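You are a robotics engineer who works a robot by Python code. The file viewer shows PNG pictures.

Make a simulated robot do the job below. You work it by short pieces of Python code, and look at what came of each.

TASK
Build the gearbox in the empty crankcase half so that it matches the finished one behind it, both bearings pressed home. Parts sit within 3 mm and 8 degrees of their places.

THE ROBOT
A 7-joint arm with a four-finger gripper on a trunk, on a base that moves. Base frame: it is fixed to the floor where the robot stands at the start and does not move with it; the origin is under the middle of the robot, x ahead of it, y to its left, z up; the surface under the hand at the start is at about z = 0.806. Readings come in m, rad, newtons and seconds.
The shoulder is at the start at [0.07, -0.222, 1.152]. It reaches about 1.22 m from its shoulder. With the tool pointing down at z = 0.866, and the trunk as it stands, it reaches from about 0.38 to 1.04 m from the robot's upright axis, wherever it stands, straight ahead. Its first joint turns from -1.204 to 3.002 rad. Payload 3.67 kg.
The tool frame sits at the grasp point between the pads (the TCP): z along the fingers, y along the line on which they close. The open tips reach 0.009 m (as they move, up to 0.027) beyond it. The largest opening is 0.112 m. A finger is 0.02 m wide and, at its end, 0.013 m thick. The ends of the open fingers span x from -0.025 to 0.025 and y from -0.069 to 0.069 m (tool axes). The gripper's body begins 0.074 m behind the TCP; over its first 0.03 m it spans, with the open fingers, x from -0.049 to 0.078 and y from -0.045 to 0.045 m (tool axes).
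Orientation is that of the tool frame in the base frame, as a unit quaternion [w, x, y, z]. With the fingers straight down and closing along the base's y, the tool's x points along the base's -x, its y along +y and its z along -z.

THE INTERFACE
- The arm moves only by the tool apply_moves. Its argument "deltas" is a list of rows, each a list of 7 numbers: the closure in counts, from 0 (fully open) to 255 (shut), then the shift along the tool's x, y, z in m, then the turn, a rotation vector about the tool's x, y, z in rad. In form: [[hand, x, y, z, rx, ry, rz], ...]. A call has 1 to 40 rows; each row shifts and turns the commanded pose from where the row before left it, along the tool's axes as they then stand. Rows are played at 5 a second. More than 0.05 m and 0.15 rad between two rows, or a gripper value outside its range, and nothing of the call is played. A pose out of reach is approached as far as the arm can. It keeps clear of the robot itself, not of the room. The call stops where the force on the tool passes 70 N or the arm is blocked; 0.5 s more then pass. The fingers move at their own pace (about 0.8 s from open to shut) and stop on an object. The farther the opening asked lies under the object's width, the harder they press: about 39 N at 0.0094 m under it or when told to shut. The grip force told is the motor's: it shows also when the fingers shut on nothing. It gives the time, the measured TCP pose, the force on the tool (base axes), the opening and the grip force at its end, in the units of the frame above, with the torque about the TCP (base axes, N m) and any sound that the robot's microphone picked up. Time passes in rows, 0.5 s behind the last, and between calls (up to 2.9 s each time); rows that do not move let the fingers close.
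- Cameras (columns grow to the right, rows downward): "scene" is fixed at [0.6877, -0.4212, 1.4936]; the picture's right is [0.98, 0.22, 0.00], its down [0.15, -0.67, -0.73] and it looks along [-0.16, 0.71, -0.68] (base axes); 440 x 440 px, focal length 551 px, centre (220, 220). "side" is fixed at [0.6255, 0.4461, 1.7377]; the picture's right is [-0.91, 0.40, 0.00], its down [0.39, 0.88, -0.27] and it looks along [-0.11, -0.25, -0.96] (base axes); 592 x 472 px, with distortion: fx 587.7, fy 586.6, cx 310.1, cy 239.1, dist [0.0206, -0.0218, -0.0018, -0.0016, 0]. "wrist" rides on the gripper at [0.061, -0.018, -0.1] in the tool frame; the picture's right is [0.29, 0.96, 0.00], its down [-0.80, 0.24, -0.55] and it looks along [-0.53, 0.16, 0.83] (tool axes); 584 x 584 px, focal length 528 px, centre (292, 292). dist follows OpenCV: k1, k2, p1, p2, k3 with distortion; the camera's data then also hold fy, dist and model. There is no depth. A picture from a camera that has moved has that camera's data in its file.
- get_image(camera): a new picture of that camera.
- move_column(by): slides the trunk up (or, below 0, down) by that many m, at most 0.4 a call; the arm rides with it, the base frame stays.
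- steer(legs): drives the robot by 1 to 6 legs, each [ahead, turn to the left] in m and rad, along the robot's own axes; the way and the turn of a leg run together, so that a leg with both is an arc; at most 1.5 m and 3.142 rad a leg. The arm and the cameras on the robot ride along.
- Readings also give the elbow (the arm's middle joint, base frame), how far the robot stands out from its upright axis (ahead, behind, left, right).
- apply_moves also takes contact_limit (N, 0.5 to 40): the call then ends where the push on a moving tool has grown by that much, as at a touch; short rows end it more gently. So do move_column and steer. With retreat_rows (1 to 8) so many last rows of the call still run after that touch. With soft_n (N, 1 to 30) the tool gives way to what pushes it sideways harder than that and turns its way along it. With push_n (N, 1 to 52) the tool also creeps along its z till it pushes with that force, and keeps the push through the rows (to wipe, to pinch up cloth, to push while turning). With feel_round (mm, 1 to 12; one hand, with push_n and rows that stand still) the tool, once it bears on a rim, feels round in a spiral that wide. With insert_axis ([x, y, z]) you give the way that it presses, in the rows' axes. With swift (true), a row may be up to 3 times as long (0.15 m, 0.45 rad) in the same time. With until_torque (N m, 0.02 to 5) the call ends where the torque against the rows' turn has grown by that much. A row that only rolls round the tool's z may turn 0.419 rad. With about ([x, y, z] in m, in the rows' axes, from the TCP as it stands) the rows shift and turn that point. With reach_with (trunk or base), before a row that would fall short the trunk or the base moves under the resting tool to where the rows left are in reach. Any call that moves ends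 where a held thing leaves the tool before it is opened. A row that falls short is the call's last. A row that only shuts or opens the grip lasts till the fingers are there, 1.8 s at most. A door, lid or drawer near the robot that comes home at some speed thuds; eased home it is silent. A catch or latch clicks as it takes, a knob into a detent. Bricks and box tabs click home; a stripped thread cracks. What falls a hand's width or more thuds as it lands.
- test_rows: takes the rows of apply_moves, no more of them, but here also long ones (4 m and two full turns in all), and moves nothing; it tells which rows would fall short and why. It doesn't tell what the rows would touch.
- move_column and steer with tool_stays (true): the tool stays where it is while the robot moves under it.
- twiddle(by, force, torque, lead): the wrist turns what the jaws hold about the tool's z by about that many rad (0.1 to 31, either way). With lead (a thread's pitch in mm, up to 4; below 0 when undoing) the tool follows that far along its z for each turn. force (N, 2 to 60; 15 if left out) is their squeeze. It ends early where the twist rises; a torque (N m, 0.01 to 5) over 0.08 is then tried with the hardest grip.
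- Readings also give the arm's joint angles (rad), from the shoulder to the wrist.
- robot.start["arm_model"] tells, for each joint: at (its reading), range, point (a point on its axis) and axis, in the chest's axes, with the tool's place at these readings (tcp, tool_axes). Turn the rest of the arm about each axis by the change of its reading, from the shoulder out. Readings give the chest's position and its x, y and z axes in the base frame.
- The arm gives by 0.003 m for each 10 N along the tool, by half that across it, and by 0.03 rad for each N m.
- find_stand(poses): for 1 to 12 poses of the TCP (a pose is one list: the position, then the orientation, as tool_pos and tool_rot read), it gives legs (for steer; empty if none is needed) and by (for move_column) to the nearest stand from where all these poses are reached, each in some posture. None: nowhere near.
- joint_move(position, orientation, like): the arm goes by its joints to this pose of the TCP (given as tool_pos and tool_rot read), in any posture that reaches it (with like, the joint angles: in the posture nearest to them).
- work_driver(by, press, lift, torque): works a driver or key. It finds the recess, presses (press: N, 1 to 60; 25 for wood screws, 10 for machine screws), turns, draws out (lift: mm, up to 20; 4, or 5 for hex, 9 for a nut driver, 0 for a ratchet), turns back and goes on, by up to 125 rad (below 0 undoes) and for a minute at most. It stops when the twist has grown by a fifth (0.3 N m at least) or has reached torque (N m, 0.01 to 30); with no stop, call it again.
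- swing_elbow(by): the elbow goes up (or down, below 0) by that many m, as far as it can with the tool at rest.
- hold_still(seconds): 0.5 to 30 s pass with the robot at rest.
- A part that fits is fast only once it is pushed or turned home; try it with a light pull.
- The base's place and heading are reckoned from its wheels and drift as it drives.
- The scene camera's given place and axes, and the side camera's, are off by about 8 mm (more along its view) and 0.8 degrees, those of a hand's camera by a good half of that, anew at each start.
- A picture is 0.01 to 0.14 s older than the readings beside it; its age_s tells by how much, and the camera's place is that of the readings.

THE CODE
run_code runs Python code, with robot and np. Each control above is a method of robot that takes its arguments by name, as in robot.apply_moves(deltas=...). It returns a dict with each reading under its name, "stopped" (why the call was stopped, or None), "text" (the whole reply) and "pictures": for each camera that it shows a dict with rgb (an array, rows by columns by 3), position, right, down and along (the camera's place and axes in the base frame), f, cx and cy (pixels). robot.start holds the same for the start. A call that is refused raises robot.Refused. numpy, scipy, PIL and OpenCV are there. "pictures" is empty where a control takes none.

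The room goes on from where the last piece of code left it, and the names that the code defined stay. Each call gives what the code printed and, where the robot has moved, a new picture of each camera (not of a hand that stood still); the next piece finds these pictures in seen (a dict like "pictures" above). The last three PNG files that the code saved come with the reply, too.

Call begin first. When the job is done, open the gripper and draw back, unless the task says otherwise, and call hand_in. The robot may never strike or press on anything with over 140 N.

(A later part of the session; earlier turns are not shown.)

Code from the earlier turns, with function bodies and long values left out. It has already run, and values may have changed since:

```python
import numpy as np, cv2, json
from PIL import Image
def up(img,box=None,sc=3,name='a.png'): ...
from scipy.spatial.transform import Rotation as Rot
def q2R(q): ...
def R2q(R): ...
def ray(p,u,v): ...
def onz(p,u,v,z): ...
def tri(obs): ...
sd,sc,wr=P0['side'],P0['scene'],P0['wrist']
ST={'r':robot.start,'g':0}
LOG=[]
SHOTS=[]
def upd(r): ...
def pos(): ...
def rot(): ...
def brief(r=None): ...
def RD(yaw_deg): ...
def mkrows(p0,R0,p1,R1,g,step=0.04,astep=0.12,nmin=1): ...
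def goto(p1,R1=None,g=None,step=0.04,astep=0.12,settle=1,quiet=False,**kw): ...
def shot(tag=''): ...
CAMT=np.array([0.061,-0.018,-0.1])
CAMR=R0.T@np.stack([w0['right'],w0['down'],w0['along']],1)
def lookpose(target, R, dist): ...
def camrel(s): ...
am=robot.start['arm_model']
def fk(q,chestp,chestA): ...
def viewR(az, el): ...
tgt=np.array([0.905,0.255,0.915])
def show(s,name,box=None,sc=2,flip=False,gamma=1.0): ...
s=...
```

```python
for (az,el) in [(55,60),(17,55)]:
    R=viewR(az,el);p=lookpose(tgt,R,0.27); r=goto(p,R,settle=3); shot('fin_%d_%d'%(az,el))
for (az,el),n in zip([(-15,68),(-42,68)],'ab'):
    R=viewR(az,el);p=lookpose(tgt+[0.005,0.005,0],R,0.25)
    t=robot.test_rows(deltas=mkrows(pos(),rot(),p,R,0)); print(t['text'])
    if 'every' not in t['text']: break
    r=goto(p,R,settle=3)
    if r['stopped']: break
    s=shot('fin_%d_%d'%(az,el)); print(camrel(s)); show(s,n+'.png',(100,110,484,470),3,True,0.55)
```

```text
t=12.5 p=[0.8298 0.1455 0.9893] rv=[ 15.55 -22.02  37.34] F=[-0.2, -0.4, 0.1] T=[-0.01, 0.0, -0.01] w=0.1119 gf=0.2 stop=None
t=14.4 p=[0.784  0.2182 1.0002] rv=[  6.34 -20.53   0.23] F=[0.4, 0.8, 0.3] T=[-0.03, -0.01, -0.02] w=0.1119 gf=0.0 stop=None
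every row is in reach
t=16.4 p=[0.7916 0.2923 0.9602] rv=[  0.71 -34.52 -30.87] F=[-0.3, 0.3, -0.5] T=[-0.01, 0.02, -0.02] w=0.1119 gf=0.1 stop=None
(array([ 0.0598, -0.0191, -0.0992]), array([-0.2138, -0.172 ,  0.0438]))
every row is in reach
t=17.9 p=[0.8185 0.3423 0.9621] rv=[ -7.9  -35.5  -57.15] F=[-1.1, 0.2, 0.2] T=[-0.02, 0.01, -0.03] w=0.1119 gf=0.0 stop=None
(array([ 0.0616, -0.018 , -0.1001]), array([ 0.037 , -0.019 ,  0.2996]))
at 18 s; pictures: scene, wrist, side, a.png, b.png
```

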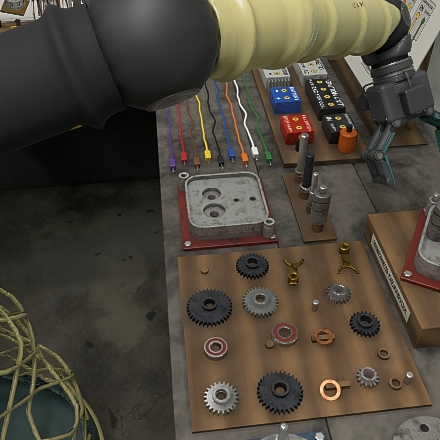

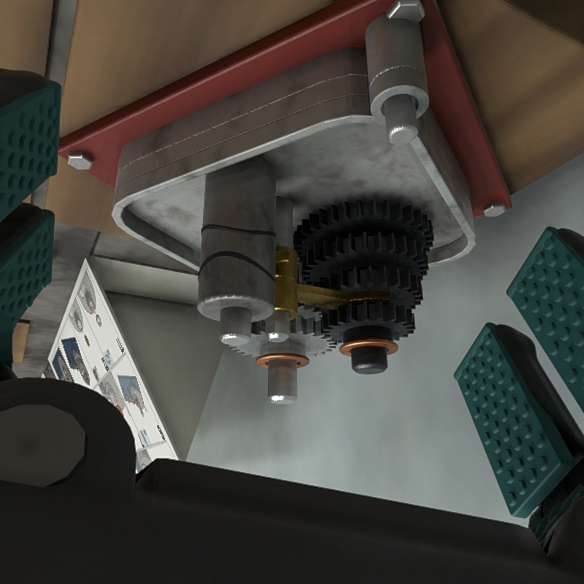

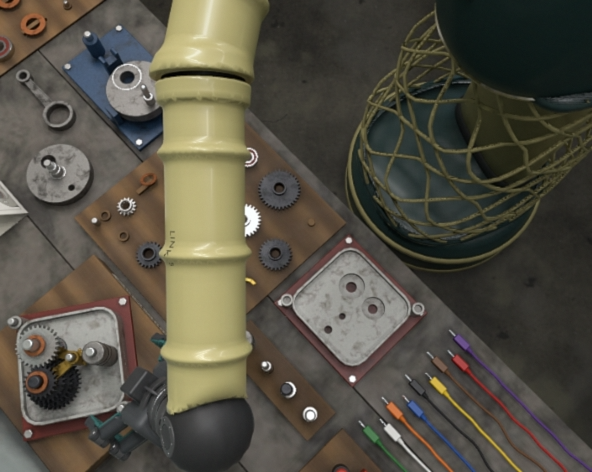

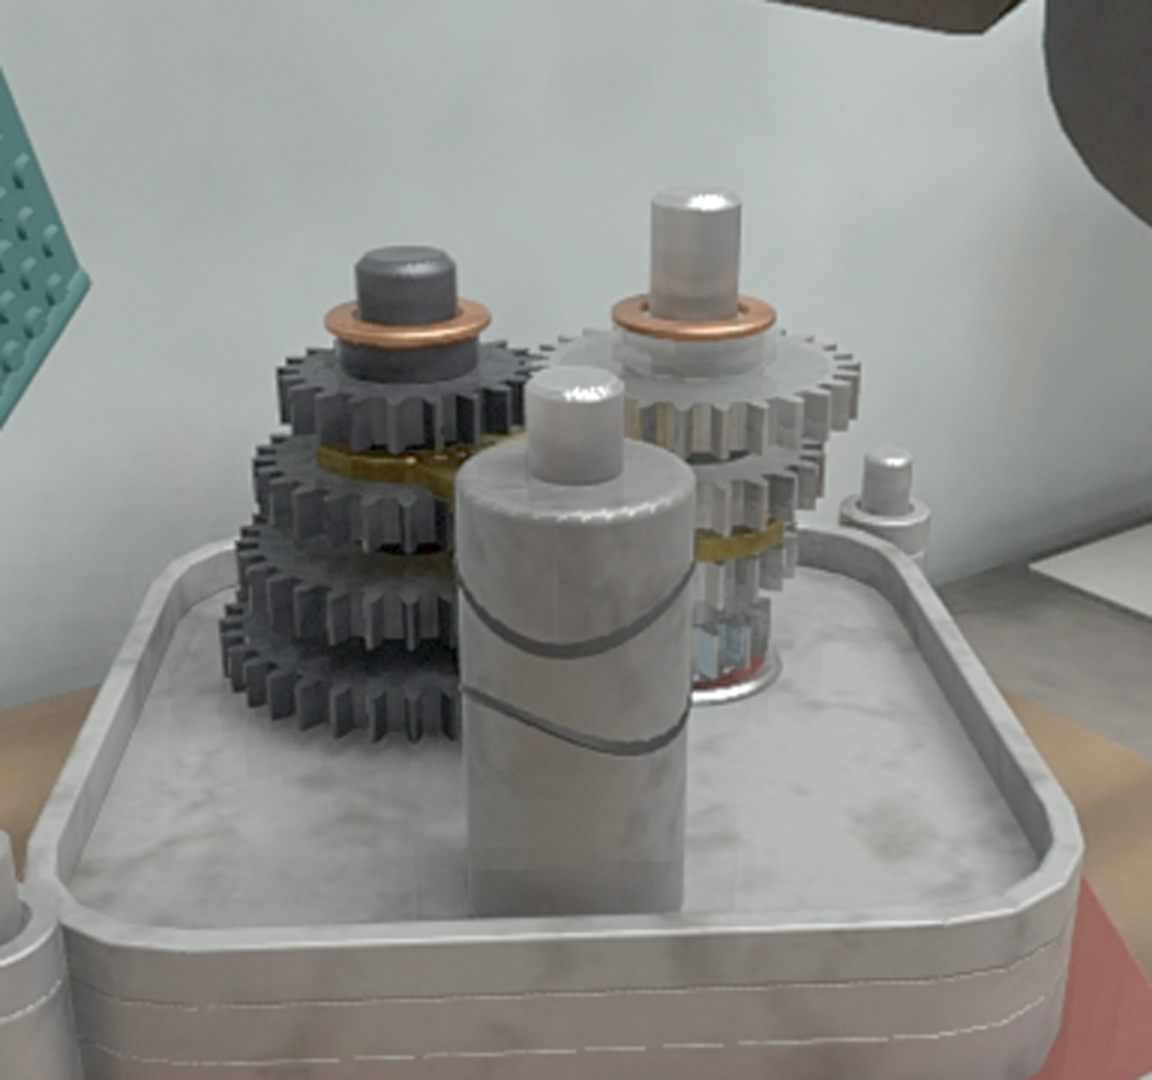

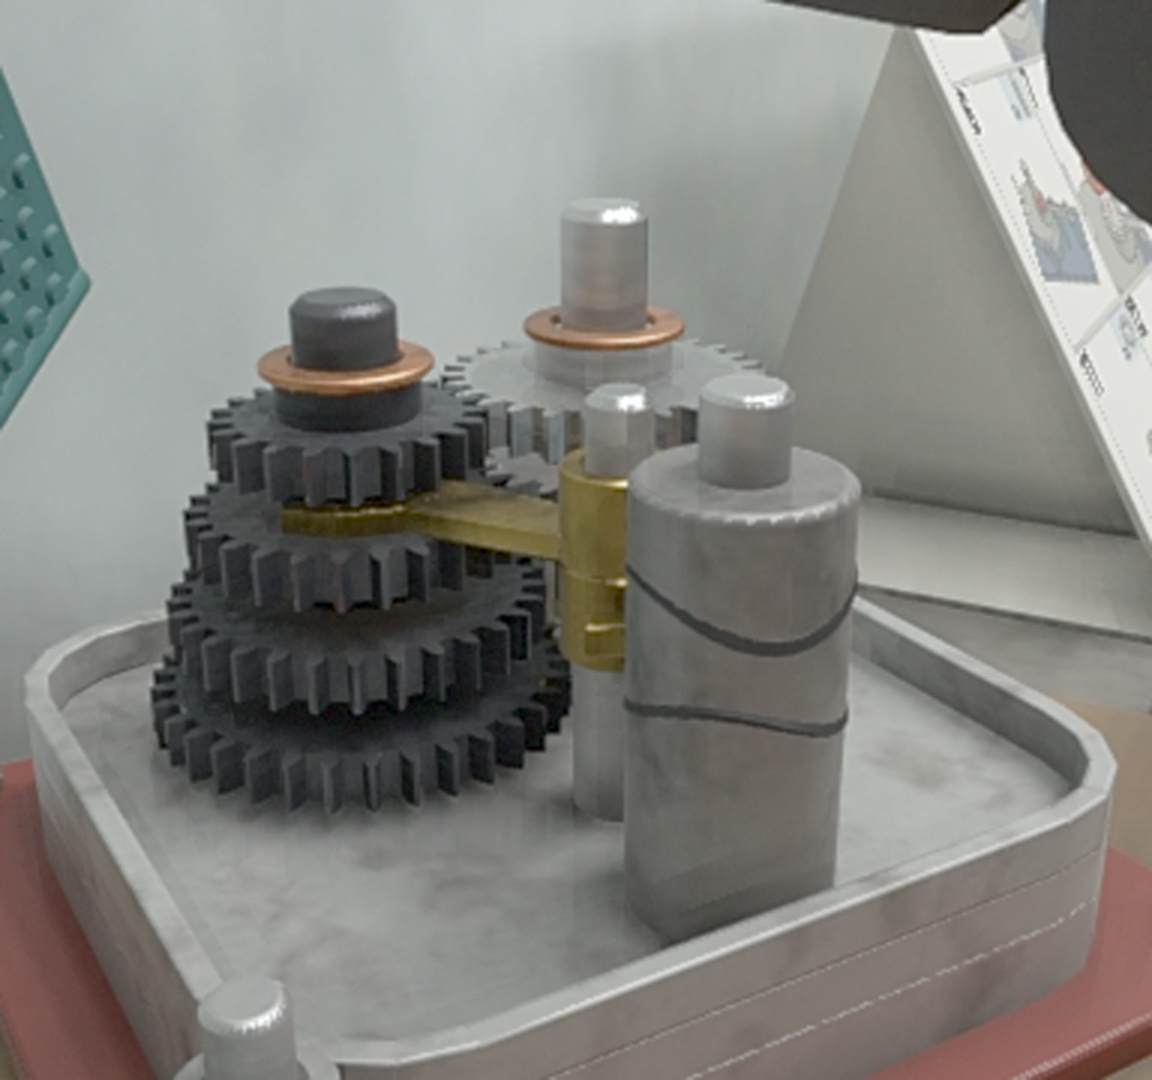

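```python
R=RD(0); goto([0.80,0.26,1.08],R,settle=1)
R=viewR(17,12);p=lookpose([0.90,0.25,0.90],R,0.27)
t=robot.test_rows(deltas=mkrows(pos(),rot(),p,R,0)); print(p,t['text'])
if 'every' in t['text']:
    goto(p,R,settle=3); s=shot('fin_top'); show(s,'a.png',(92,60,500,468),3,True,0.7)
goto([0.70,0.26,1.10],RD(0))
CASE=np.array([0.505,0.34,0.83])
R=RD(0);p=lookpose(CASE,R,0.27); goto(p,R,settle=3); s=shot('case0'); show(s,'b.png')
```

```text
t=20.4 p=[0.7992 0.2566 1.0811] rv=[0.34 0.   0.34] F=[0.2, 0.0, 0.9] T=[-0.01, -0.04, 0.0] w=0.1119 gf=0.0 stop=None
[0.8679 0.2397 1.0477] would fall short: row 4 (row 4: joint 2, 6 at its end (1 is at the shoulder); short by 0.004 m and 0.017 rad; the last pose is in reach with the trunk moved by 0.05 m; with reach_with the robot looks for a place from which the rows are in reach)
t=21.6 p=[0.7011 0.2617 1.1004] rv=[ 0.    0.   -0.23] F=[-0.3, 0.2, 0.6] T=[-0.01, -0.05, 0.01] w=0.1119 gf=0.0 stop=None
t=24.0 p=[0.4248 0.3126 0.9533] rv=[ 0.    0.11 -0.23] F=[-0.7, -0.1, -0.5] T=[0.0, -0.01, 0.0] w=0.1119 gf=0.1 stop=None
at 24 s; pictures: scene, wrist, side, b.png
```

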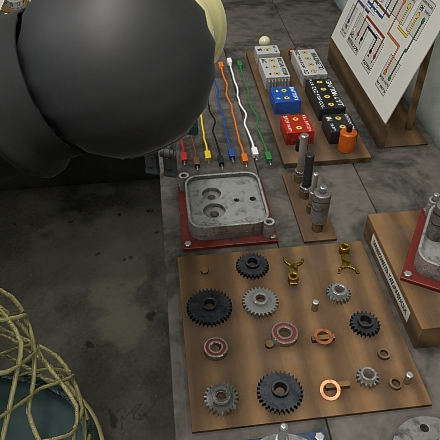

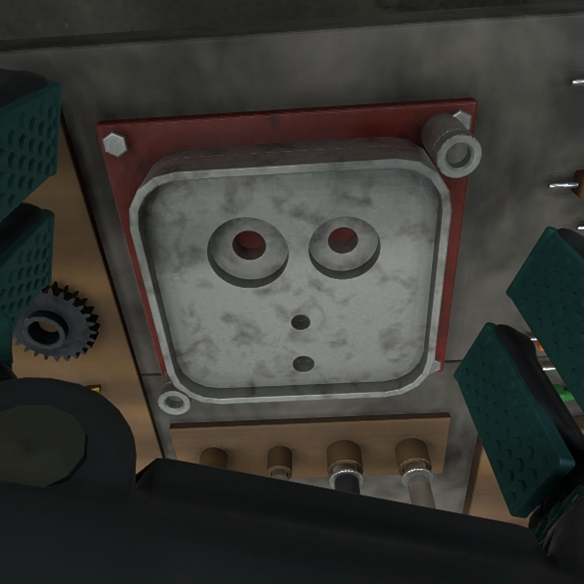

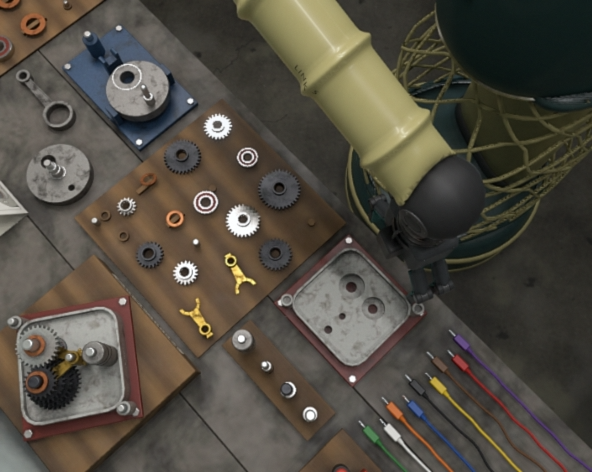

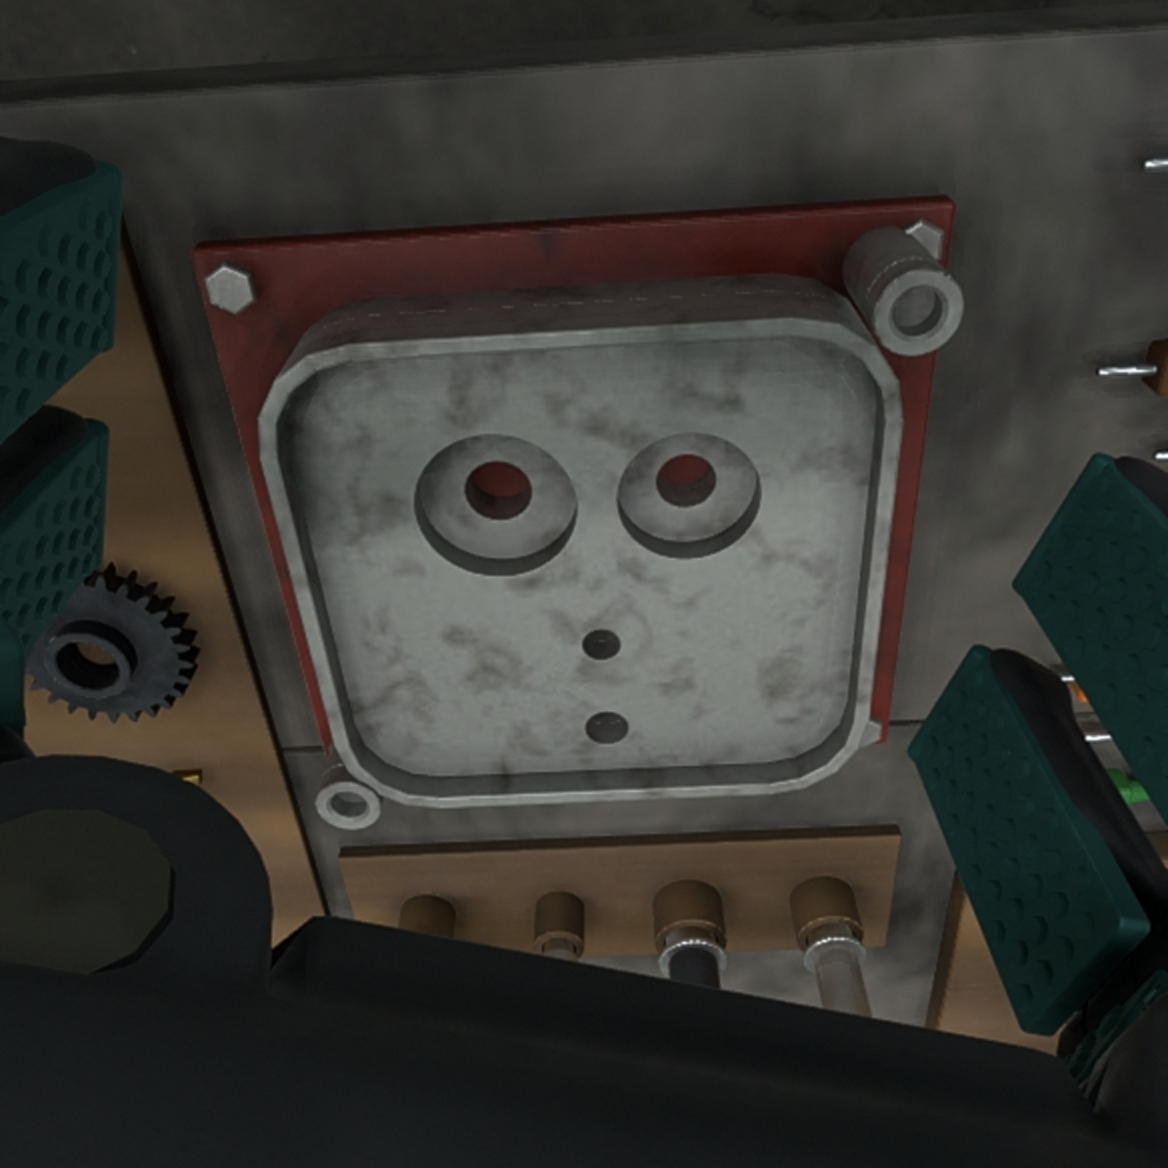

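```python
CASE=np.array([0.508,0.338,0.83])
def tryview(R,p,tag,settle=4):
    t=robot.test_rows(deltas=mkrows(pos(),rot(),p,R,0)[:40])
    if 'every' not in t['text']:
        print(tag,p,t['text'][:200]); return None
    r=goto(p,R,settle=settle,quiet=True)
    if r['stopped']: print('STOP',r['text']); raise SystemExit
    s=shot(tag); print(tag,p,ST['r']['joint angles'],camrel(s)[0]); return s
for az,el,d in [(17,33.6,0.21),(17,10,0.24),(17,50,0.25),(-30,33.6,0.24),(-73,33.6,0.24),(-30,15,0.27),(60,33.6,0.24),(107,33.6,0.24),(107,15,0.27),(150,33.6,0.30),(195,33.6,0.32),(107,45,0.3)]:
    R=viewR(az,el);p=lookpose(CASE,R,d)
    tryview(R,p,'case_%d_%d'%(az,el))
def sheet(ss,name,cols=3,sc=0.8):
    ims=[cv2.resize(s['rgb'],None,fx=sc,fy=sc,interpolation=cv2.INTER_AREA) for s in ss]
    while len(ims)%cols: ims.append(ims[0]*0)
    Image.fromarray(np.vstack([np.hstack(ims[i:i+cols]) for i in range(0,len(ims),cols)])).save(name)
sheet([s for s in SHOTS if s['tag'].startswith('case_')],'a.png',4,0.6)
```

```text
case_17_33 [0.4579 0.3222 0.9049] [1.887, -0.141, 1.283, 1.829, -1.332, -1.183, 1.871] [ 0.0631 -0.018  -0.0995]
case_17_10 [0.4858 0.3308 0.9493] [1.768, -0.14, 1.377, 1.559, -0.965, -1.459, 1.585] [ 0.0607 -0.0188 -0.0995]
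case_17_50 [0.4104 0.3077 0.9128] [2.053, -0.197, 1.244, 2.049, -1.609, -1.084, 2.25] [ 0.0602 -0.0192 -0.1007]
case_-30_33 [0.4479 0.3722 0.9299] [1.957, -0.236, 1.293, 1.73, -1.225, -1.173, 2.66] [ 0.0606 -0.0162 -0.0985]
case_-73_33 [0.4874 0.404  0.9299] would fall short: row 6, 7 (row 6: the arm would meet the robot's body; short by 0.005 m and 0.07 rad; another posture of the arm reaches the last pose; with reach_with the robot looks for a place fro
case_-30_15 [0.4719 0.3584 0.9757] [1.827, -0.072, 1.41, 1.698, -1.068, -1.173, 2.463] [ 0.0602 -0.0162 -0.1002]
case_60_33 [0.4738 0.2779 0.9299] [1.782, -0.01, 1.395, 1.899, -1.424, -1.333, 1.122] [ 0.0602 -0.0177 -0.0992]
case_107_33 [0.5286 0.272  0.9299] [1.733, 0.024, 1.417, 1.815, -1.447, -1.386, 0.195] [ 0.0602 -0.0192 -0.0996]
case_107_15 [0.5205 0.2985 0.9757] [1.864, -0.168, 1.395, 1.656, -1.321, -1.653, 0.19] [ 0.0614 -0.0196 -0.1003]
case_150_33 [0.5968 0.2872 0.9799] [1.737, 0.017, 1.503, 1.648, -1.414, -1.491, -0.705] [ 0.0608 -0.0179 -0.0984]
case_195_33 [0.6174 0.3677 0.9966] [1.714, -0.147, 1.545, 1.419, -1.421, -1.553, -1.543] [ 0.0623 -0.0178 -0.0993]
case_107_45 [0.5464 0.2138 0.9567] [1.682, 0.241, 1.496, 1.937, -1.452, -1.283, 0.105] [ 0.0622 -0.0188 -0.0993]
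at 49 s; pictures: scene, wrist, side, a.png
```

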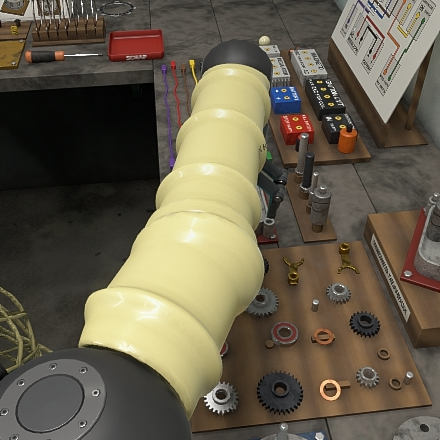

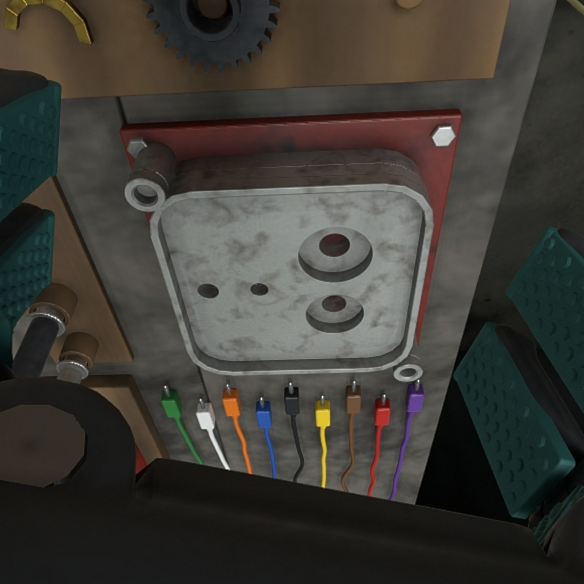

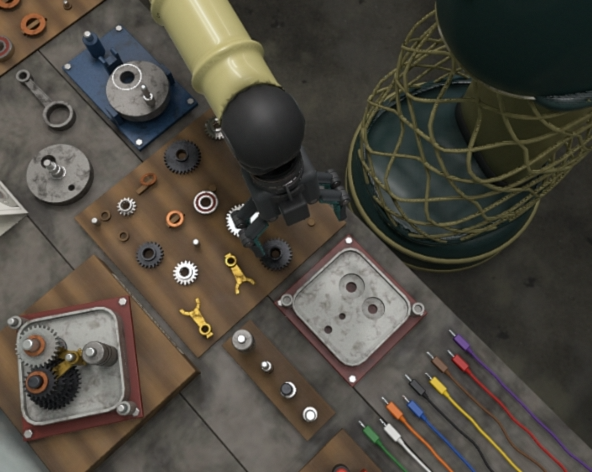

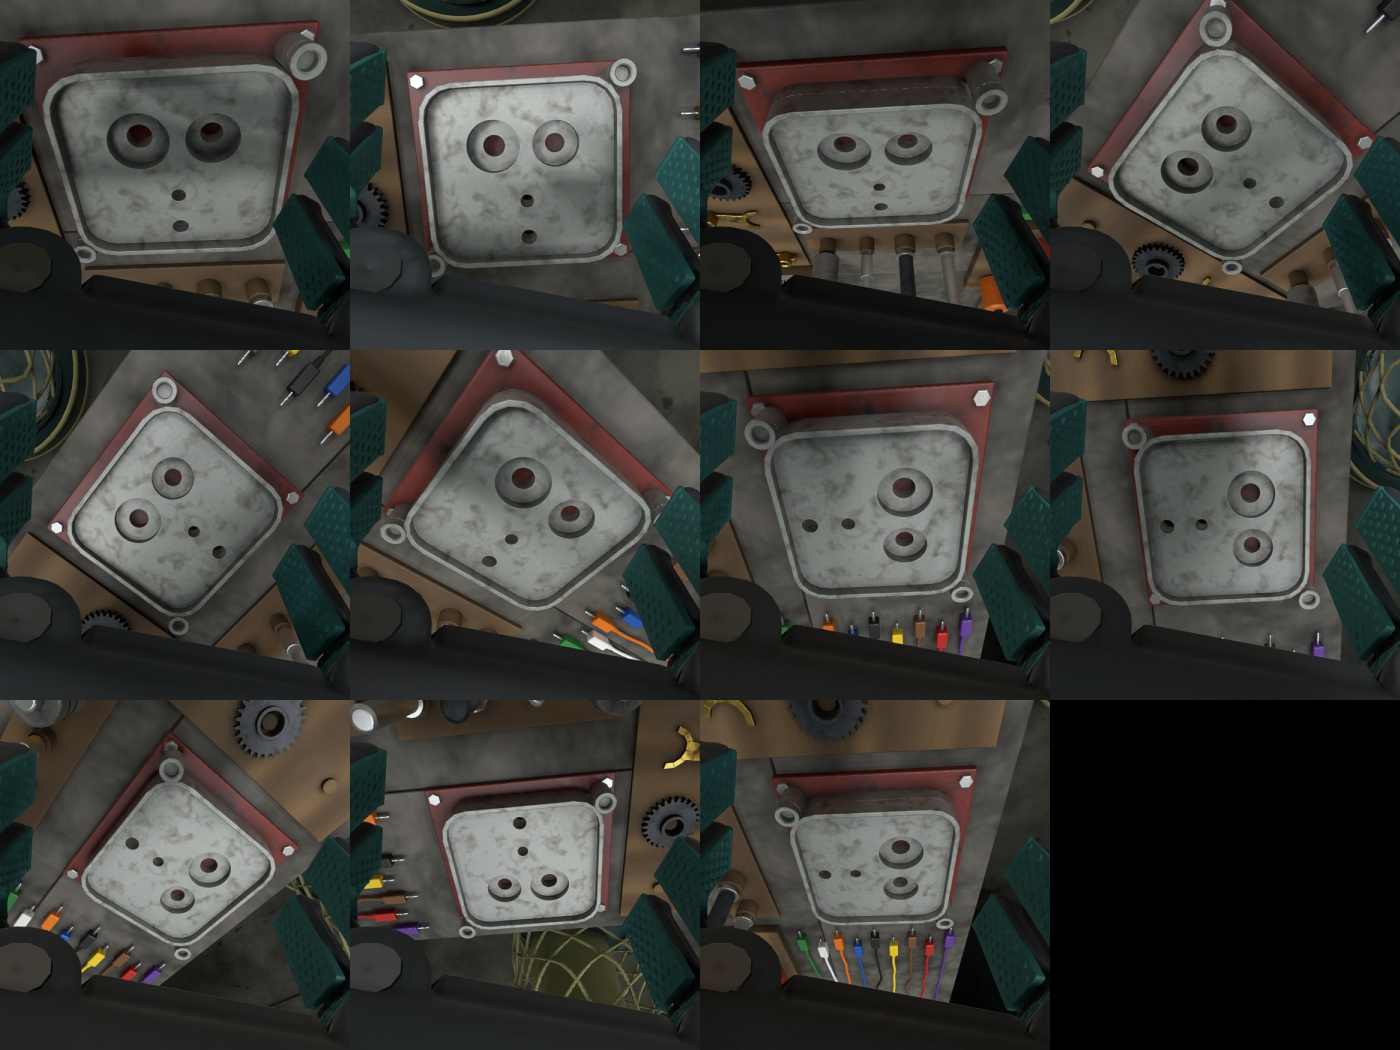

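```python
from scipy.optimize import least_squares
from scipy.ndimage import map_coordinates, gaussian_filter
HE=np.zeros(9) # dt(3, cam axes), drot(3), df, dcx, dcy
def campose(s,he=None):
    he=HE if he is None else he
    R=np.stack([s['right'],s['down'],s['along']],1)
    U,_,Vt=np.linalg.svd(R);R=U@Vt
    c=np.array(s['position'])+R@he[:3]
    R=R@Rot.from_rotvec(he[3:6]).as_matrix()
    if 'adj' in s:
        c=c+s['adj'][:3]; R=Rot.from_rotvec(s['adj'][3:]).as_matrix()@R
    return c,R,s['f']*(1+he[6]),s['cx']-0.5+he[7],s['cy']-0.5+he[8]
def proj(s,X,he=None):
    c,R,f,cx,cy=campose(s,he)
    Y=(np.asarray(X,float)-c)@R
    return np.stack([cx+f*Y[...,0]/Y[...,2],cy+f*Y[...,1]/Y[...,2]],-1)
def wray(s,uv,he=None):
    c,R,f,cx,cy=campose(s,he); uv=np.asarray(uv,float)
    d=np.stack([(uv[...,0]-cx)/f,(uv[...,1]-cy)/f,np.ones(uv.shape[:-1])],-1)@R.T
    return c,d/np.linalg.norm(d,axis=-1,keepdims=True)
def wz(s,uv,z,he=None):
    c,d=wray(s,uv,he); return c+d*((z-c[2])/d[...,2:3])
def rect(s,ctr,z,half,res=0.00025,he=None):
    # rows: -x ... (top = +x), cols: -y (left = +y)
    n=int(round(2*half/res))+1
    a=np.linspace(half,-half,n)
    X=np.stack(np.broadcast_arrays(ctr[0]+a[:,None],ctr[1]+a[None,:],z),-1)
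    uv=proj(s,X,he).astype(np.float32)
    return cv2.remap(s['rgb'],uv[...,0],uv[...,1],cv2.INTER_CUBIC),X
CS=[s for s in SHOTS if s['tag'].startswith('case')]
ims=[rect(s,CASE,0.83,0.09,0.0005)[0] for s in CS]
Image.fromarray(np.vstack([np.hstack(ims[i:i+4]) for i in range(0,12,4)])).save('a.png')
```

```text
at 49 s; pictures: a.png
```

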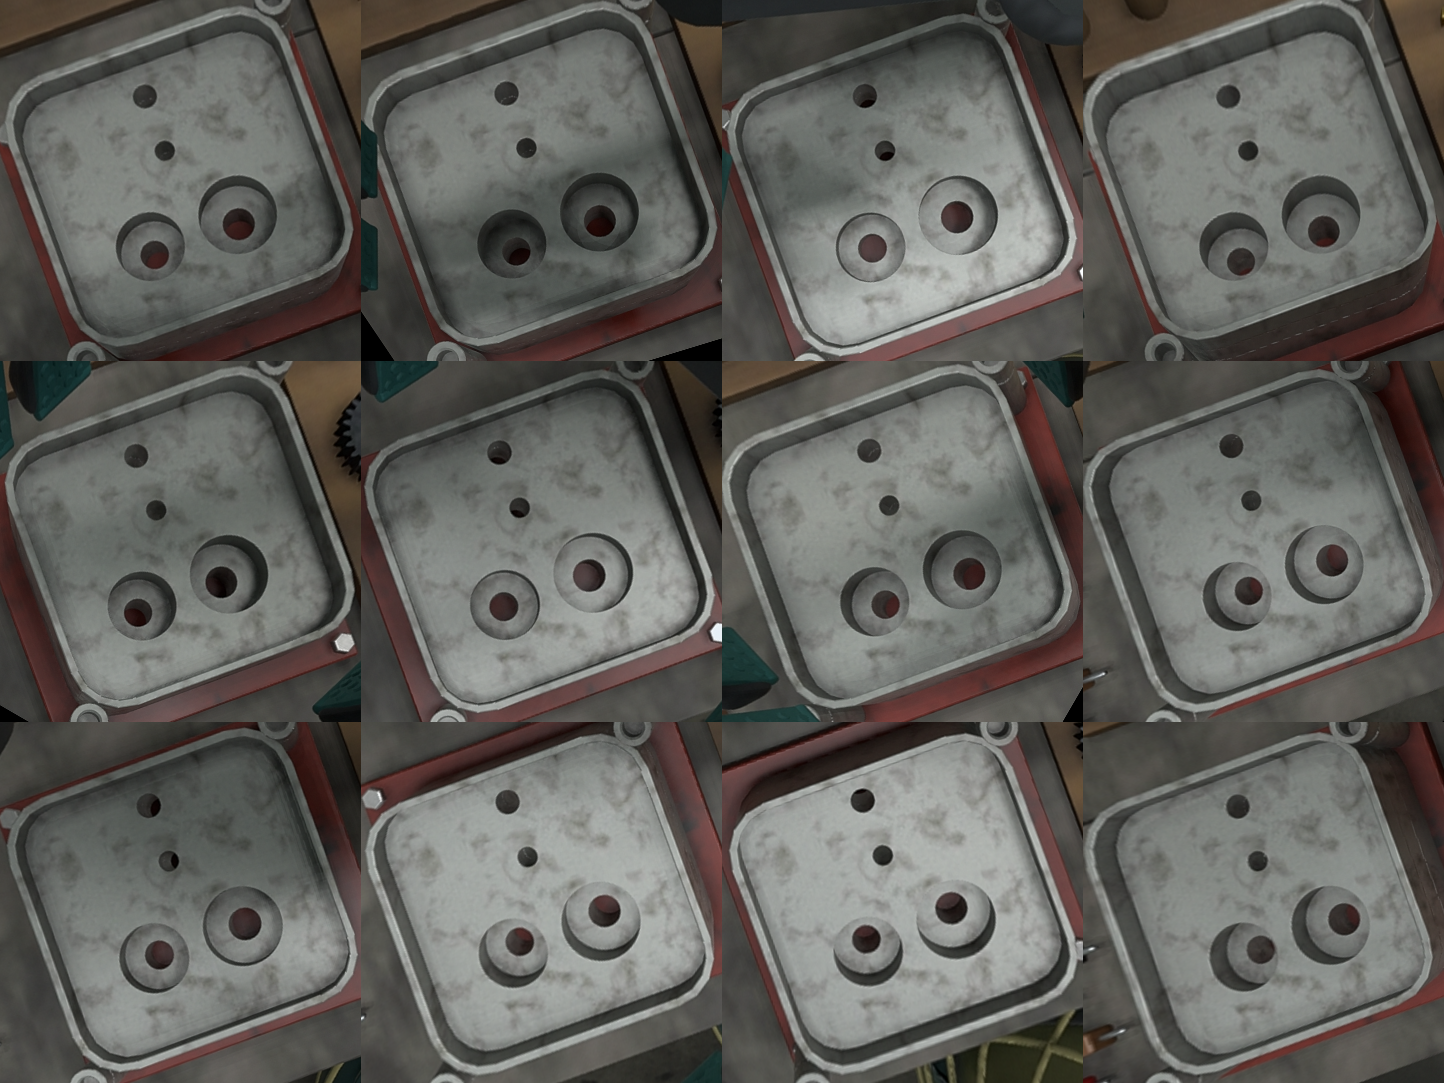

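```python
def hp(im,s1=1.0,s2=8):
    g=np.log(im.astype(np.float32).mean(2)+5); return (gaussian_filter(g,s1)-gaussian_filter(g,s2)).astype(np.float32)
def subpk(m):
    i,j=np.unravel_index(m.argmax(),m.shape)
    if i in(0,m.shape[0]-1) or j in(0,m.shape[1]-1): return None
    di=0.5*(m[i-1,j]-m[i+1,j])/(m[i-1,j]-2*m[i,j]+m[i+1,j]); dj=0.5*(m[i,j-1]-m[i,j+1])/(m[i,j-1]-2*m[i,j]+m[i,j+1])
    return i+di,j+dj,m[i,j]
zf=0.83
res=0.0005;half=0.09
# patch centres in reference (view 0) rect image
pc=[(100,205),(125,225),(110,265),(150,275),(95,100),(155,60),(195,80),(160,110),(180,180),(140,205),(290,160),(275,215),(240,85),(200,120),(70,235),(150,165),(96,145),(265,280),(190,305)]
def matchall(he,zf,srch):
    ims=[hp(rect(s,CASE,zf,half,res,he)[0]) for s in CS]
    X0=rect(CS[0],CASE,zf,half,res,he)[1]
    obs=[]
    for k,(i,j) in enumerate(pc):
        h=16;T=ims[0][i-h:i+h+1,j-h:j+h+1]
        for v,im in enumerate(ims):
            i0=max(0,i-h-srch);j0=max(0,j-h-srch)
            m=cv2.matchTemplate(im[i0:i+h+srch+1,j0:j+h+srch+1],T,cv2.TM_CCOEFF_NORMED)
            r=subpk(m)
            if r is None or r[2]<0.75: continue
            ii=i0+h+r[0];jj=j0+h+r[1]
            X=np.array([CASE[0]+half-ii*res,CASE[1]+half-jj*res,zf])
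            obs.append((v,k,*proj(CS[v],X,he)))
    return np.array(obs),np.array([X0[i,j] for i,j in pc])
def solve(obs,X0,he,free,adj=False):
    def unpack(x):
        h=he.copy();h[free]=x[:len(free)]; z=x[len(free)]
        X=np.c_[x[len(free)+1:].reshape(-1,2),np.full(len(X0),z)]; return h,X
    def f(x):
        h,X=unpack(x);out=[]
        for v in range(len(CS)):
            o=obs[obs[:,0]==v]
            out.append((proj(CS[v],X[o[:,1].astype(int)],h)-o[:,2:]).ravel())
        return np.concatenate(out)
    x0=np.r_[he[free],X0[0,2],X0[:,:2].ravel()]
    r=least_squares(f,x0,loss='soft_l1',f_scale=0.5,x_scale='jac')
    h,X=unpack(r.x); return h,X,r.fun.reshape(-1,2)
he=np.zeros(9)
obs,X0=matchall(he,zf,22); print(len(obs))
he,X,e=solve(obs,X0,he,[0,1,2,3,4,5]); print(he,X[0],np.median(np.abs(e)))
for it in range(2):
    obs,X0=matchall(he,X[0,2],6); print(len(obs))
    he,X,e=solve(obs,X0,he,[0,1,2,3,4,5]); print(he,X[0],np.median(np.abs(e)))
o=obs[np.argsort(obs[:,0],kind='stable')]
for v in range(len(CS)): print(CS[v]['tag'],(o[:,0]==v).sum(),np.median(e[o[:,0]==v],0),e[o[:,0]==v].std(0))
he2,X2,e2=solve(obs,X0,he,list(range(9))); print(he2,X2[0],np.median(np.abs(e2)))
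```

```text
203
[ 0.0035  0.0016 -0.0114 -0.0092 -0.0128  0.0216  0.      0.      0.    ] [0.5543 0.3252 0.8313] 0.4719331529441462
211
[ 0.0035  0.0015 -0.0102 -0.0092 -0.013   0.0209  0.      0.      0.    ] [0.5482 0.3258 0.8311] 0.42713335040328104
212
[ 0.0035  0.0015 -0.0099 -0.0094 -0.013   0.0207  0.      0.      0.    ] [0.5483 0.3258 0.8312] 0.4252332606214111
case0 19 [0.3669 0.4964] [0.3547 0.26  ]
case_17_33 18 [ 0.6305 -0.3277] [0.5217 0.5172]
case_17_10 16 [-1.8313  1.5128] [0.6166 0.3937]
case_17_50 18 [ 0.3609 -0.051 ] [0.2739 0.392 ]
case_-30_33 18 [-2.2902  1.1508] [0.3817 0.4319]
case_-30_15 18 [ 0.0254 -1.4693] [0.1641 0.3375]
case_60_33 18 [-0.0469 -1.4099] [0.6086 0.6633]
case_107_33 17 [-0.0718 -0.2846] [0.2228 0.3609]
case_107_15 17 [0.4634 0.1478] [0.2707 0.2365]
case_150_33 19 [ 0.0035 -0.2153] [0.5165 0.5003]
case_195_33 16 [-0.1234 -0.2156] [0.3026 0.2285]
case_107_45 18 [-0.1777  2.0486] [0.4161 0.4576]
[  0.0039   0.0016  -0.0062   0.0665  -0.014    0.0231  -0.1375   0.1771 -35.8307] [0.5537 0.3238 0.8318] 0.41270266993959126
at 49 s; pictures: none, as the robot has not moved
```

```python
HE[:]=he
R=RD(0);p=lookpose(CASE,R,0.22); goto([0.5,0.28,0.98],RD(30),quiet=True); goto(p,R,settle=4)
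ex=[]
cum=np.zeros(3)
def rec():
    s=shot('ex'); r=ST['r']
    ex.append(dict(s=s,cum=cum.copy(),tp=pos(),fk=fk(r['joint angles'],r['chest position'],r['chest axes']),q=r['joint angles']))
rec()
for d in [(0.002,0,0),(0.002,0,0),(-0.004,0,0),(0,0.002,0),(0,0.002,0),(0,-0.004,0),(0.0005,0,0),(0.0005,0,0),(-0.001,0,0),(0.01,0.01,0),(-0.01,-0.01,0),(0,0,0.01),(0,0,-0.01)]:
    d=np.array(d,float); cum=cum+d
    upd(robot.apply_moves(deltas=[[0,*(R.T@d),0,0,0]]+[[0,0,0,0,0,0,0]]*3)); rec()
ref=ex[0]['s']
def imgshift(s):
    # pretend camera is at the reference pose plus commanded z; measure apparent shift of floor
    t=dict(ref); t['rgb']=s['rgb']; return t
T0=hp(rect(ref,CASE,0.8312,0.04,0.00025)[0],2,16)
for e_ in ex:
    t=imgshift(e_['s']); t['position']=ref['position']+e_['cum']
    im=hp(rect(t,CASE,0.8312,0.05,0.00025)[0],2,16)
    r=subpk(cv2.matchTemplate(im,T0,cv2.TM_CCOEFF_NORMED))
    sh=np.array([r[0]-40,r[1]-40])*0.25
    print('cmd',e_['cum']*1e3,'img err',sh.round(2),'cam',((e_['s']['position']-ref['position']-e_['cum'])*1e3).round(1),'tp',((e_['tp']-ex[0]['tp']-e_['cum'])*1e3).round(1),'fk',((e_['fk']-ex[0]['fk']-e_['cum'])*1e3).round(1), e_['s']['along'])
```

```text
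t=52.9 p=[0.4536 0.3215 0.9126] rv=[0.11 0.   0.34] F=[0.0, -0.2, 0.1] T=[0.03, 0.01, -0.02] w=0.1119 gf=0.1 stop=None
cmd [0. 0. 0.] img err [0.01 0.01] cam [0. 0. 0.] tp [0. 0. 0.] fk [0. 0. 0.] [ 0.5311  0.1632 -0.8314]
cmd [2. 0. 0.] img err [-0.24 -0.58] cam [ 0.4 -0.7 -0.3] tp [-2.1 -1.1  0.9] fk [ 0.7 -0.7  0.1] [ 0.5313  0.1648 -0.831 ]
cmd [4. 0. 0.] img err [-1.22 -0.48] cam [-1.6  1.8  1.2] tp [-2.1 -0.6 -0.1] fk [-0.2 -0.6 -0.7] [ 0.5307  0.1622 -0.8318]
cmd [0. 0. 0.] img err [-1.4   0.11] cam [-2.   1.1  0.1] tp [-1.9 -1.   0.9] fk [ 0.2 -0.6 -0.1] [ 0.5311  0.1632 -0.8314]
cmd [0. 2. 0.] img err [-0.18  0.32] cam [-1.3  0.7  1. ] tp [-2.2  0.2  0.9] fk [0.6 0.6 1. ] [ 0.5313  0.1651 -0.831 ]
cmd [0. 4. 0.] img err [-0.48  0.2 ] cam [-1.2  1.6  0.4] tp [-1.6 -1.5  0.9] fk [ 0.3  0.3 -0.3] [ 0.5318  0.1633 -0.831 ]
cmd [0. 0. 0.] img err [-0.1   0.52] cam [-0.8  1.9  0. ] tp [-1.6  0.1  0.2] fk [0.9 0.7 0.2] [ 0.5323  0.1637 -0.8306]
cmd [0.5 0.  0. ] img err [-0.67  0.62] cam [-1.3  2.  -0.1] tp [-2.2  0.2  0.2] fk [0.3 0.7 0.2] [ 0.5322  0.1636 -0.8307]
cmd [1. 0. 0.] img err [-0.18  0.77] cam [-0.4  1.3  0.3] tp [-3.1  0.1  0. ] fk [0.8 1.1 0.4] [ 0.5306  0.1639 -0.8316]
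cmd [0. 0. 0.] img err [-0.07  0.46] cam [-1.   1.6  0.2] tp [-1.7 -0.7  0.4] fk [0.8 0.7 0.2] [ 0.531   0.1627 -0.8315]
cmd [10. 10.  0.] img err [-0.24 -0.48] cam [-2.2 -0.8  0.2] tp [-2.3 -0.5  1.6] fk [-0.3 -0.9  0.6] [ 0.5312  0.164  -0.8312]
cmd [0. 0. 0.] img err [-0.32  0.84] cam [-2.9  0.6  1.9] tp [-3.1  0.8  1.1] fk [ 0.1 -0.7  0.4] [ 0.5314  0.1639 -0.8311]
cmd [ 0.  0. 10.] img err [-0.2   1.16] cam [-1.2  1.7  0.8] tp [-1.5  0.7  2.1] fk [0.3 1.1 0.5] [ 0.5306  0.1618 -0.8321]
cmd [0. 0. 0.] img err [-0.99  0.87] cam [-2.3  1.   1.8] tp [-2.1 -0.2  0.8] fk [-0.6  0.2 -1. ] [ 0.5321  0.1632 -0.8308]
at 65 s; pictures: scene, wrist, side
```

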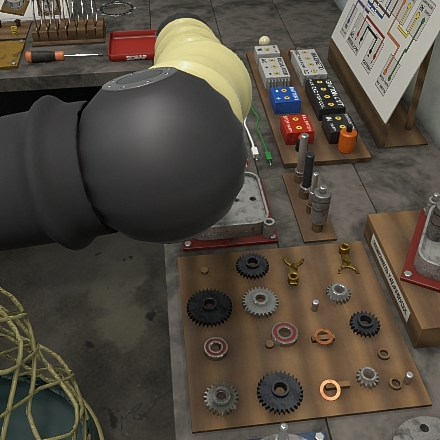

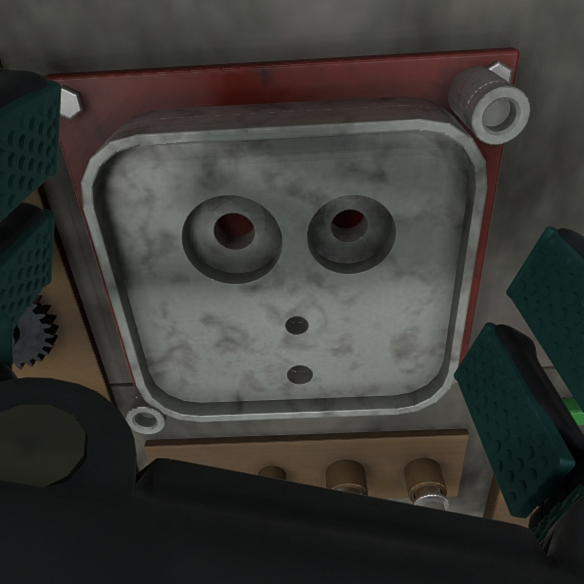

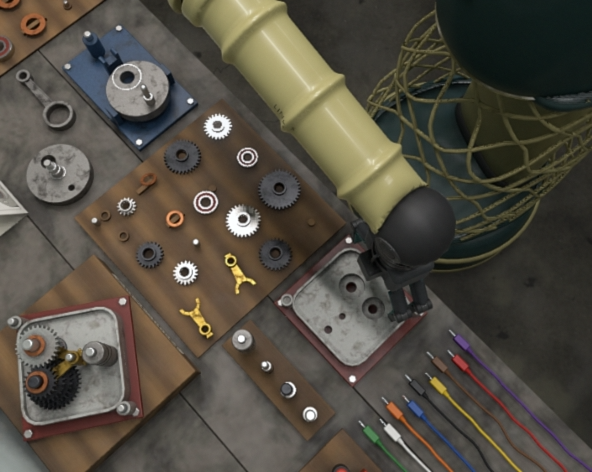

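```python
def fkT(r):
    q=r['joint angles'];T=np.eye(4)
    for i in range(7):
        ax=np.array(am['axis'][i]);ax=ax/np.linalg.norm(ax);pt=np.array(am['point'][i])
        Ri=Rot.from_rotvec(ax*(q[i]-am['at'][i])).as_matrix()
        Ti=np.eye(4);Ti[:3,:3]=Ri;Ti[:3,3]=pt-Ri@pt
        T=T@Ti
    A=np.array(r['chest axes']).T
    p=A@(T[:3,:3]@np.array(am['tcp'])+T[:3,3])+np.array(r['chest position'])
    R=A@T[:3,:3]@np.array(am['tool_axes']).T
    return p,Rot.from_matrix(R).as_matrix()
# attach readings to shots
for s in SHOTS:
    c=[r for r in LOG if np.allclose(r['tool_pos'],s['tp'])]
    s['rd']=c[-1]
np.set_printoptions(precision=2)
for s in SHOTS:
    p,R=fkT(s['rd']); Rc=np.stack([s['right'],s['down'],s['along']],1)
    print('%-14s'%s['tag'],'tp-fk',(s['tp']-p)*1e3,'cam(tool)',(R.T@(s['position']-p)-CAMT)*1e3,'rot tp',Rot.from_matrix(R.T@s['tR']).as_rotvec()*1e3,'rot cam',Rot.from_matrix(R.T@Rc@CAMR.T).as_rotvec()*1e3, s['rd']['chest position'])
np.set_printoptions(precision=4)
```

```text
fin0           tp-fk [-1.44  0.3   0.43] cam(tool) [-1.61  0.76  0.93] rot tp [-1.13  1.38  1.46] rot cam [-1.71 -0.1   1.36] [0.0, -0.0004, 1.1517]
               tp-fk [-0.98 -0.12 -0.15] cam(tool) [-2.01  0.47  1.45] rot tp [ 0.39 -0.19  1.2 ] rot cam [-0.4  -0.64  0.94] [0.0003, -0.0002, 1.1517]
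               tp-fk [-1.   -0.22 -0.13] cam(tool) [-1.91  0.37  1.43] rot tp [ 0.39 -0.09  1.2 ] rot cam [-0.51 -0.59  0.92] [0.0002, -0.0002, 1.1517]
               tp-fk [-0.77 -0.12  1.28] cam(tool) [-2.04  0.47  0.13] rot tp [ 0.39 -1.99  1.2 ] rot cam [-0.51 -2.53  0.92] [0.0001, -0.0003, 1.1517]
fin_17_68      tp-fk [ 0.8  -0.57 -0.15] cam(tool) [-1.01 -0.44  1.2 ] rot tp [-1.12 -1.79 -0.47] rot cam [-0.07 -1.31  2.06] [-0.0001, -0.0, 1.1516]
fin_55_68      tp-fk [ 0.5  -0.25  1.11] cam(tool) [ 0.03 -1.77  1.37] rot tp [-0.75  0.45 -0.12] rot cam [-0.29 -0.72  1.06] [-0.0001, -0.0002, 1.1517]
fin_90_68      tp-fk [0.17 1.45 0.64] cam(tool) [-0.06 -0.51  0.05] rot tp [-0.21  0.54  0.09] rot cam [-1.84 -3.07  2.98] [0.0005, -0.0004, 1.1548]
fin_55_60      tp-fk [-0.17 -1.55 -0.26] cam(tool) [ 1.48 -1.28  0.78] rot tp [1.64 1.85 2.09] rot cam [ 0.2  -0.99  3.1 ] [0.0012, 0.0003, 1.1521]
fin_17_55      tp-fk [-0.24 -1.01  1.  ] cam(tool) [-0.29 -1.91 -0.71] rot tp [-0.02 -0.9   0.01] rot cam [-0.14 -1.87  2.41] [0.0014, 0.0005, 1.1517]
fin_-15_68     tp-fk [-0.32 -1.07  0.03] cam(tool) [-1.41 -2.12  0.82] rot tp [ 0.18 -1.49  0.39] rot cam [ 1.08 -5.66  2.68] [0.0017, 0.0003, 1.1516]
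fin_-42_68     tp-fk [-1.1  -0.59 -1.  ] cam(tool) [ 1.32 -1.54  0.63] rot tp [ 0.66 -2.34 -3.92] rot cam [-1.66 -0.96  0.62] [0.0016, 0.0005, 1.1519]
case0          tp-fk [ 0.17 -0.04 -0.1 ] cam(tool) [-0.46 -0.42  1.33] rot tp [-2.    0.4   0.94] rot cam [ 0.06 -2.28  2.68] [0.0007, 0.0001, 1.1516]
case_17_33     tp-fk [ 4.24 -0.72  0.85] cam(tool) [-2.13 -0.79 -0.31] rot tp [ 0.03 -0.08 -0.4 ] rot cam [-1.73 -2.22  3.96] [-0.0014, -0.0001, 1.1527]
case_17_10     tp-fk [0.74 0.2  0.17] cam(tool) [-0.76 -0.73  0.11] rot tp [-0.93 -1.42  0.14] rot cam [-2.4   0.03  1.15] [-0.0005, 0.0005, 1.1544]
case_17_50     tp-fk [-0.08  0.66 -0.46] cam(tool) [-0.54 -0.5  -0.21] rot tp [-0.19 -0.09  1.15] rot cam [-2.55 -0.92  2.32] [0.0004, 0.0002, 1.1513]
case_-30_33    tp-fk [-1.43 -1.14  0.04] cam(tool) [-0.49 -0.02  1.29] rot tp [ 0.21  2.43 -0.71] rot cam [-0.64  0.68  0.33] [0.0008, 0.0003, 1.1507]
case_-30_15    tp-fk [-1.44 -0.49  1.56] cam(tool) [ 0.32  0.17 -1.23] rot tp [-0.07 -1.39 -1.55] rot cam [-0.51 -0.91  2.18] [0.0006, 0.0003, 1.1509]
case_60_33     tp-fk [ 1.02 -0.81  1.02] cam(tool) [-0.78 -0.96 -0.03] rot tp [ 1.71 -2.84 -2.52] rot cam [ 0.52 -2.84  1.52] [0.0001, 0.0, 1.153]
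case_107_33    tp-fk [-1.53 -0.18 -2.61] cam(tool) [-0.58  0.47  2.99] rot tp [-0.74  0.45  4.06] rot cam [-1.54 -1.55  3.51] [0.0016, -0.0006, 1.1571]
case_107_15    tp-fk [-0.58 -2.33 -0.18] cam(tool) [ 2.48 -1.    0.48] rot tp [-0.17  1.    0.26] rot cam [-1.06 -1.07  4.25] [0.0011, 0.0009, 1.1502]
case_150_33    tp-fk [ 1.58 -1.26 -0.37] cam(tool) [ 1.97 -0.41  2.1 ] rot tp [-1.82 -2.12 -0.88] rot cam [-2.85 -2.05  3.39] [-0.0004, 0.0012, 1.1503]
case_195_33    tp-fk [-0.31 -0.81 -0.01] cam(tool) [0.94 1.   0.74] rot tp [-1.52  0.73  1.77] rot cam [-1.16 -1.06  2.66] [0.0003, 0.0004, 1.1509]
case_107_45    tp-fk [-0.52 -0.08  0.33] cam(tool) [ 0.96 -0.39  0.2 ] rot tp [-1.27  2.78 -0.87] rot cam [ 0.56 -1.07  0.55] [0.0002, -0.0, 1.1546]
ex             tp-fk [ 1.63  0.15 -1.19] cam(tool) [-1.44 -1.78  1.65] rot tp [-0.31  0.2  -0.78] rot cam [-1.38 -2.18  4.03] [0.001, 0.0001, 1.1502]
ex             tp-fk [-1.15 -0.3  -0.37] cam(tool) [-1.23 -1.82  1.98] rot tp [-0.24  0.83 -0.91] rot cam [-1.99 -2.18  1.89] [0.0009, 0.0004, 1.1502]
ex             tp-fk [-0.31  0.12 -0.59] cam(tool) [-0.08  0.63 -0.3 ] rot tp [ 0.23  0.83 -1.27] rot cam [ 1.25 -1.39  2.04] [0.0009, 0.0003, 1.1502]
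ex             tp-fk [-0.43 -0.22 -0.18] cam(tool) [ 0.39 -0.17  1.26] rot tp [-1.1   3.22 -1.7 ] rot cam [-1.19  0.54  1.59] [0.0009, 0.0003, 1.1502]
ex             tp-fk [-1.18 -0.22 -1.26] cam(tool) [ 0.29 -1.6   1.49] rot tp [ 0.74  1.76 -1.8 ] rot cam [-0.92 -1.29  0.35] [0.0009, 0.0004, 1.1502]
ex             tp-fk [-0.24 -1.66 -0.  ] cam(tool) [-0.25 -0.6   0.82] rot tp [-1.36  2.82 -1.2 ] rot cam [-1.93 -0.6   2.66] [0.0009, 0.0004, 1.1502]
ex             tp-fk [-0.9  -0.43 -1.2 ] cam(tool) [ 0.12 -0.63  1.78] rot tp [-0.16  1.47 -2.46] rot cam [-2.04 -2.3   2.65] [0.001, 0.0003, 1.1502]
ex             tp-fk [-0.9  -0.31 -1.17] cam(tool) [ 0.02 -0.52  1.85] rot tp [-0.26  1.47 -2.46] rot cam [-2.01 -2.18  2.64] [0.0009, 0.0003, 1.1502]
ex             tp-fk [-2.29 -0.81 -1.56] cam(tool) [-0.42 -1.57  1.6 ] rot tp [ 0.27  1.9  -2.34] rot cam [-0.64 -0.17  0.91] [0.0009, 0.0003, 1.1502]
ex             tp-fk [-0.9  -1.21 -0.97] cam(tool) [ 0.22 -0.92  1.55] rot tp [-0.26  1.47 -2.46] rot cam [-0.67 -0.88  2.21] [0.0009, 0.0003, 1.1502]
ex             tp-fk [-0.34  0.52 -0.16] cam(tool) [ 0.11 -1.61  1.8 ] rot tp [ 0.52  3.42 -0.76] rot cam [-0.31  0.51  2.21] [-0.0001, -0.0006, 1.1543]
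ex             tp-fk [-1.6   1.68 -0.51] cam(tool) [ 1.29 -0.66  0.03] rot tp [-1.05  2.68 -3.32] rot cam [-1.21 -0.65 -1.37] [-0.0002, -0.0007, 1.1543]
ex             tp-fk [-0.13 -0.22  0.42] cam(tool) [-0.18 -1.06  1.2 ] rot tp [ 0.87  2.01 -1.51] rot cam [2.18 0.04 2.26] [0.0008, -0.0001, 1.1535]
ex             tp-fk [ 0.12 -0.26  0.63] cam(tool) [ 0.02 -1.04 -1.3 ] rot tp [-1.92  2.85  0.8 ] rot cam [-1.58 -1.17  3.37] [0.001, 0.0, 1.1535]
at 65 s; pictures: none, as the robot has not moved
```

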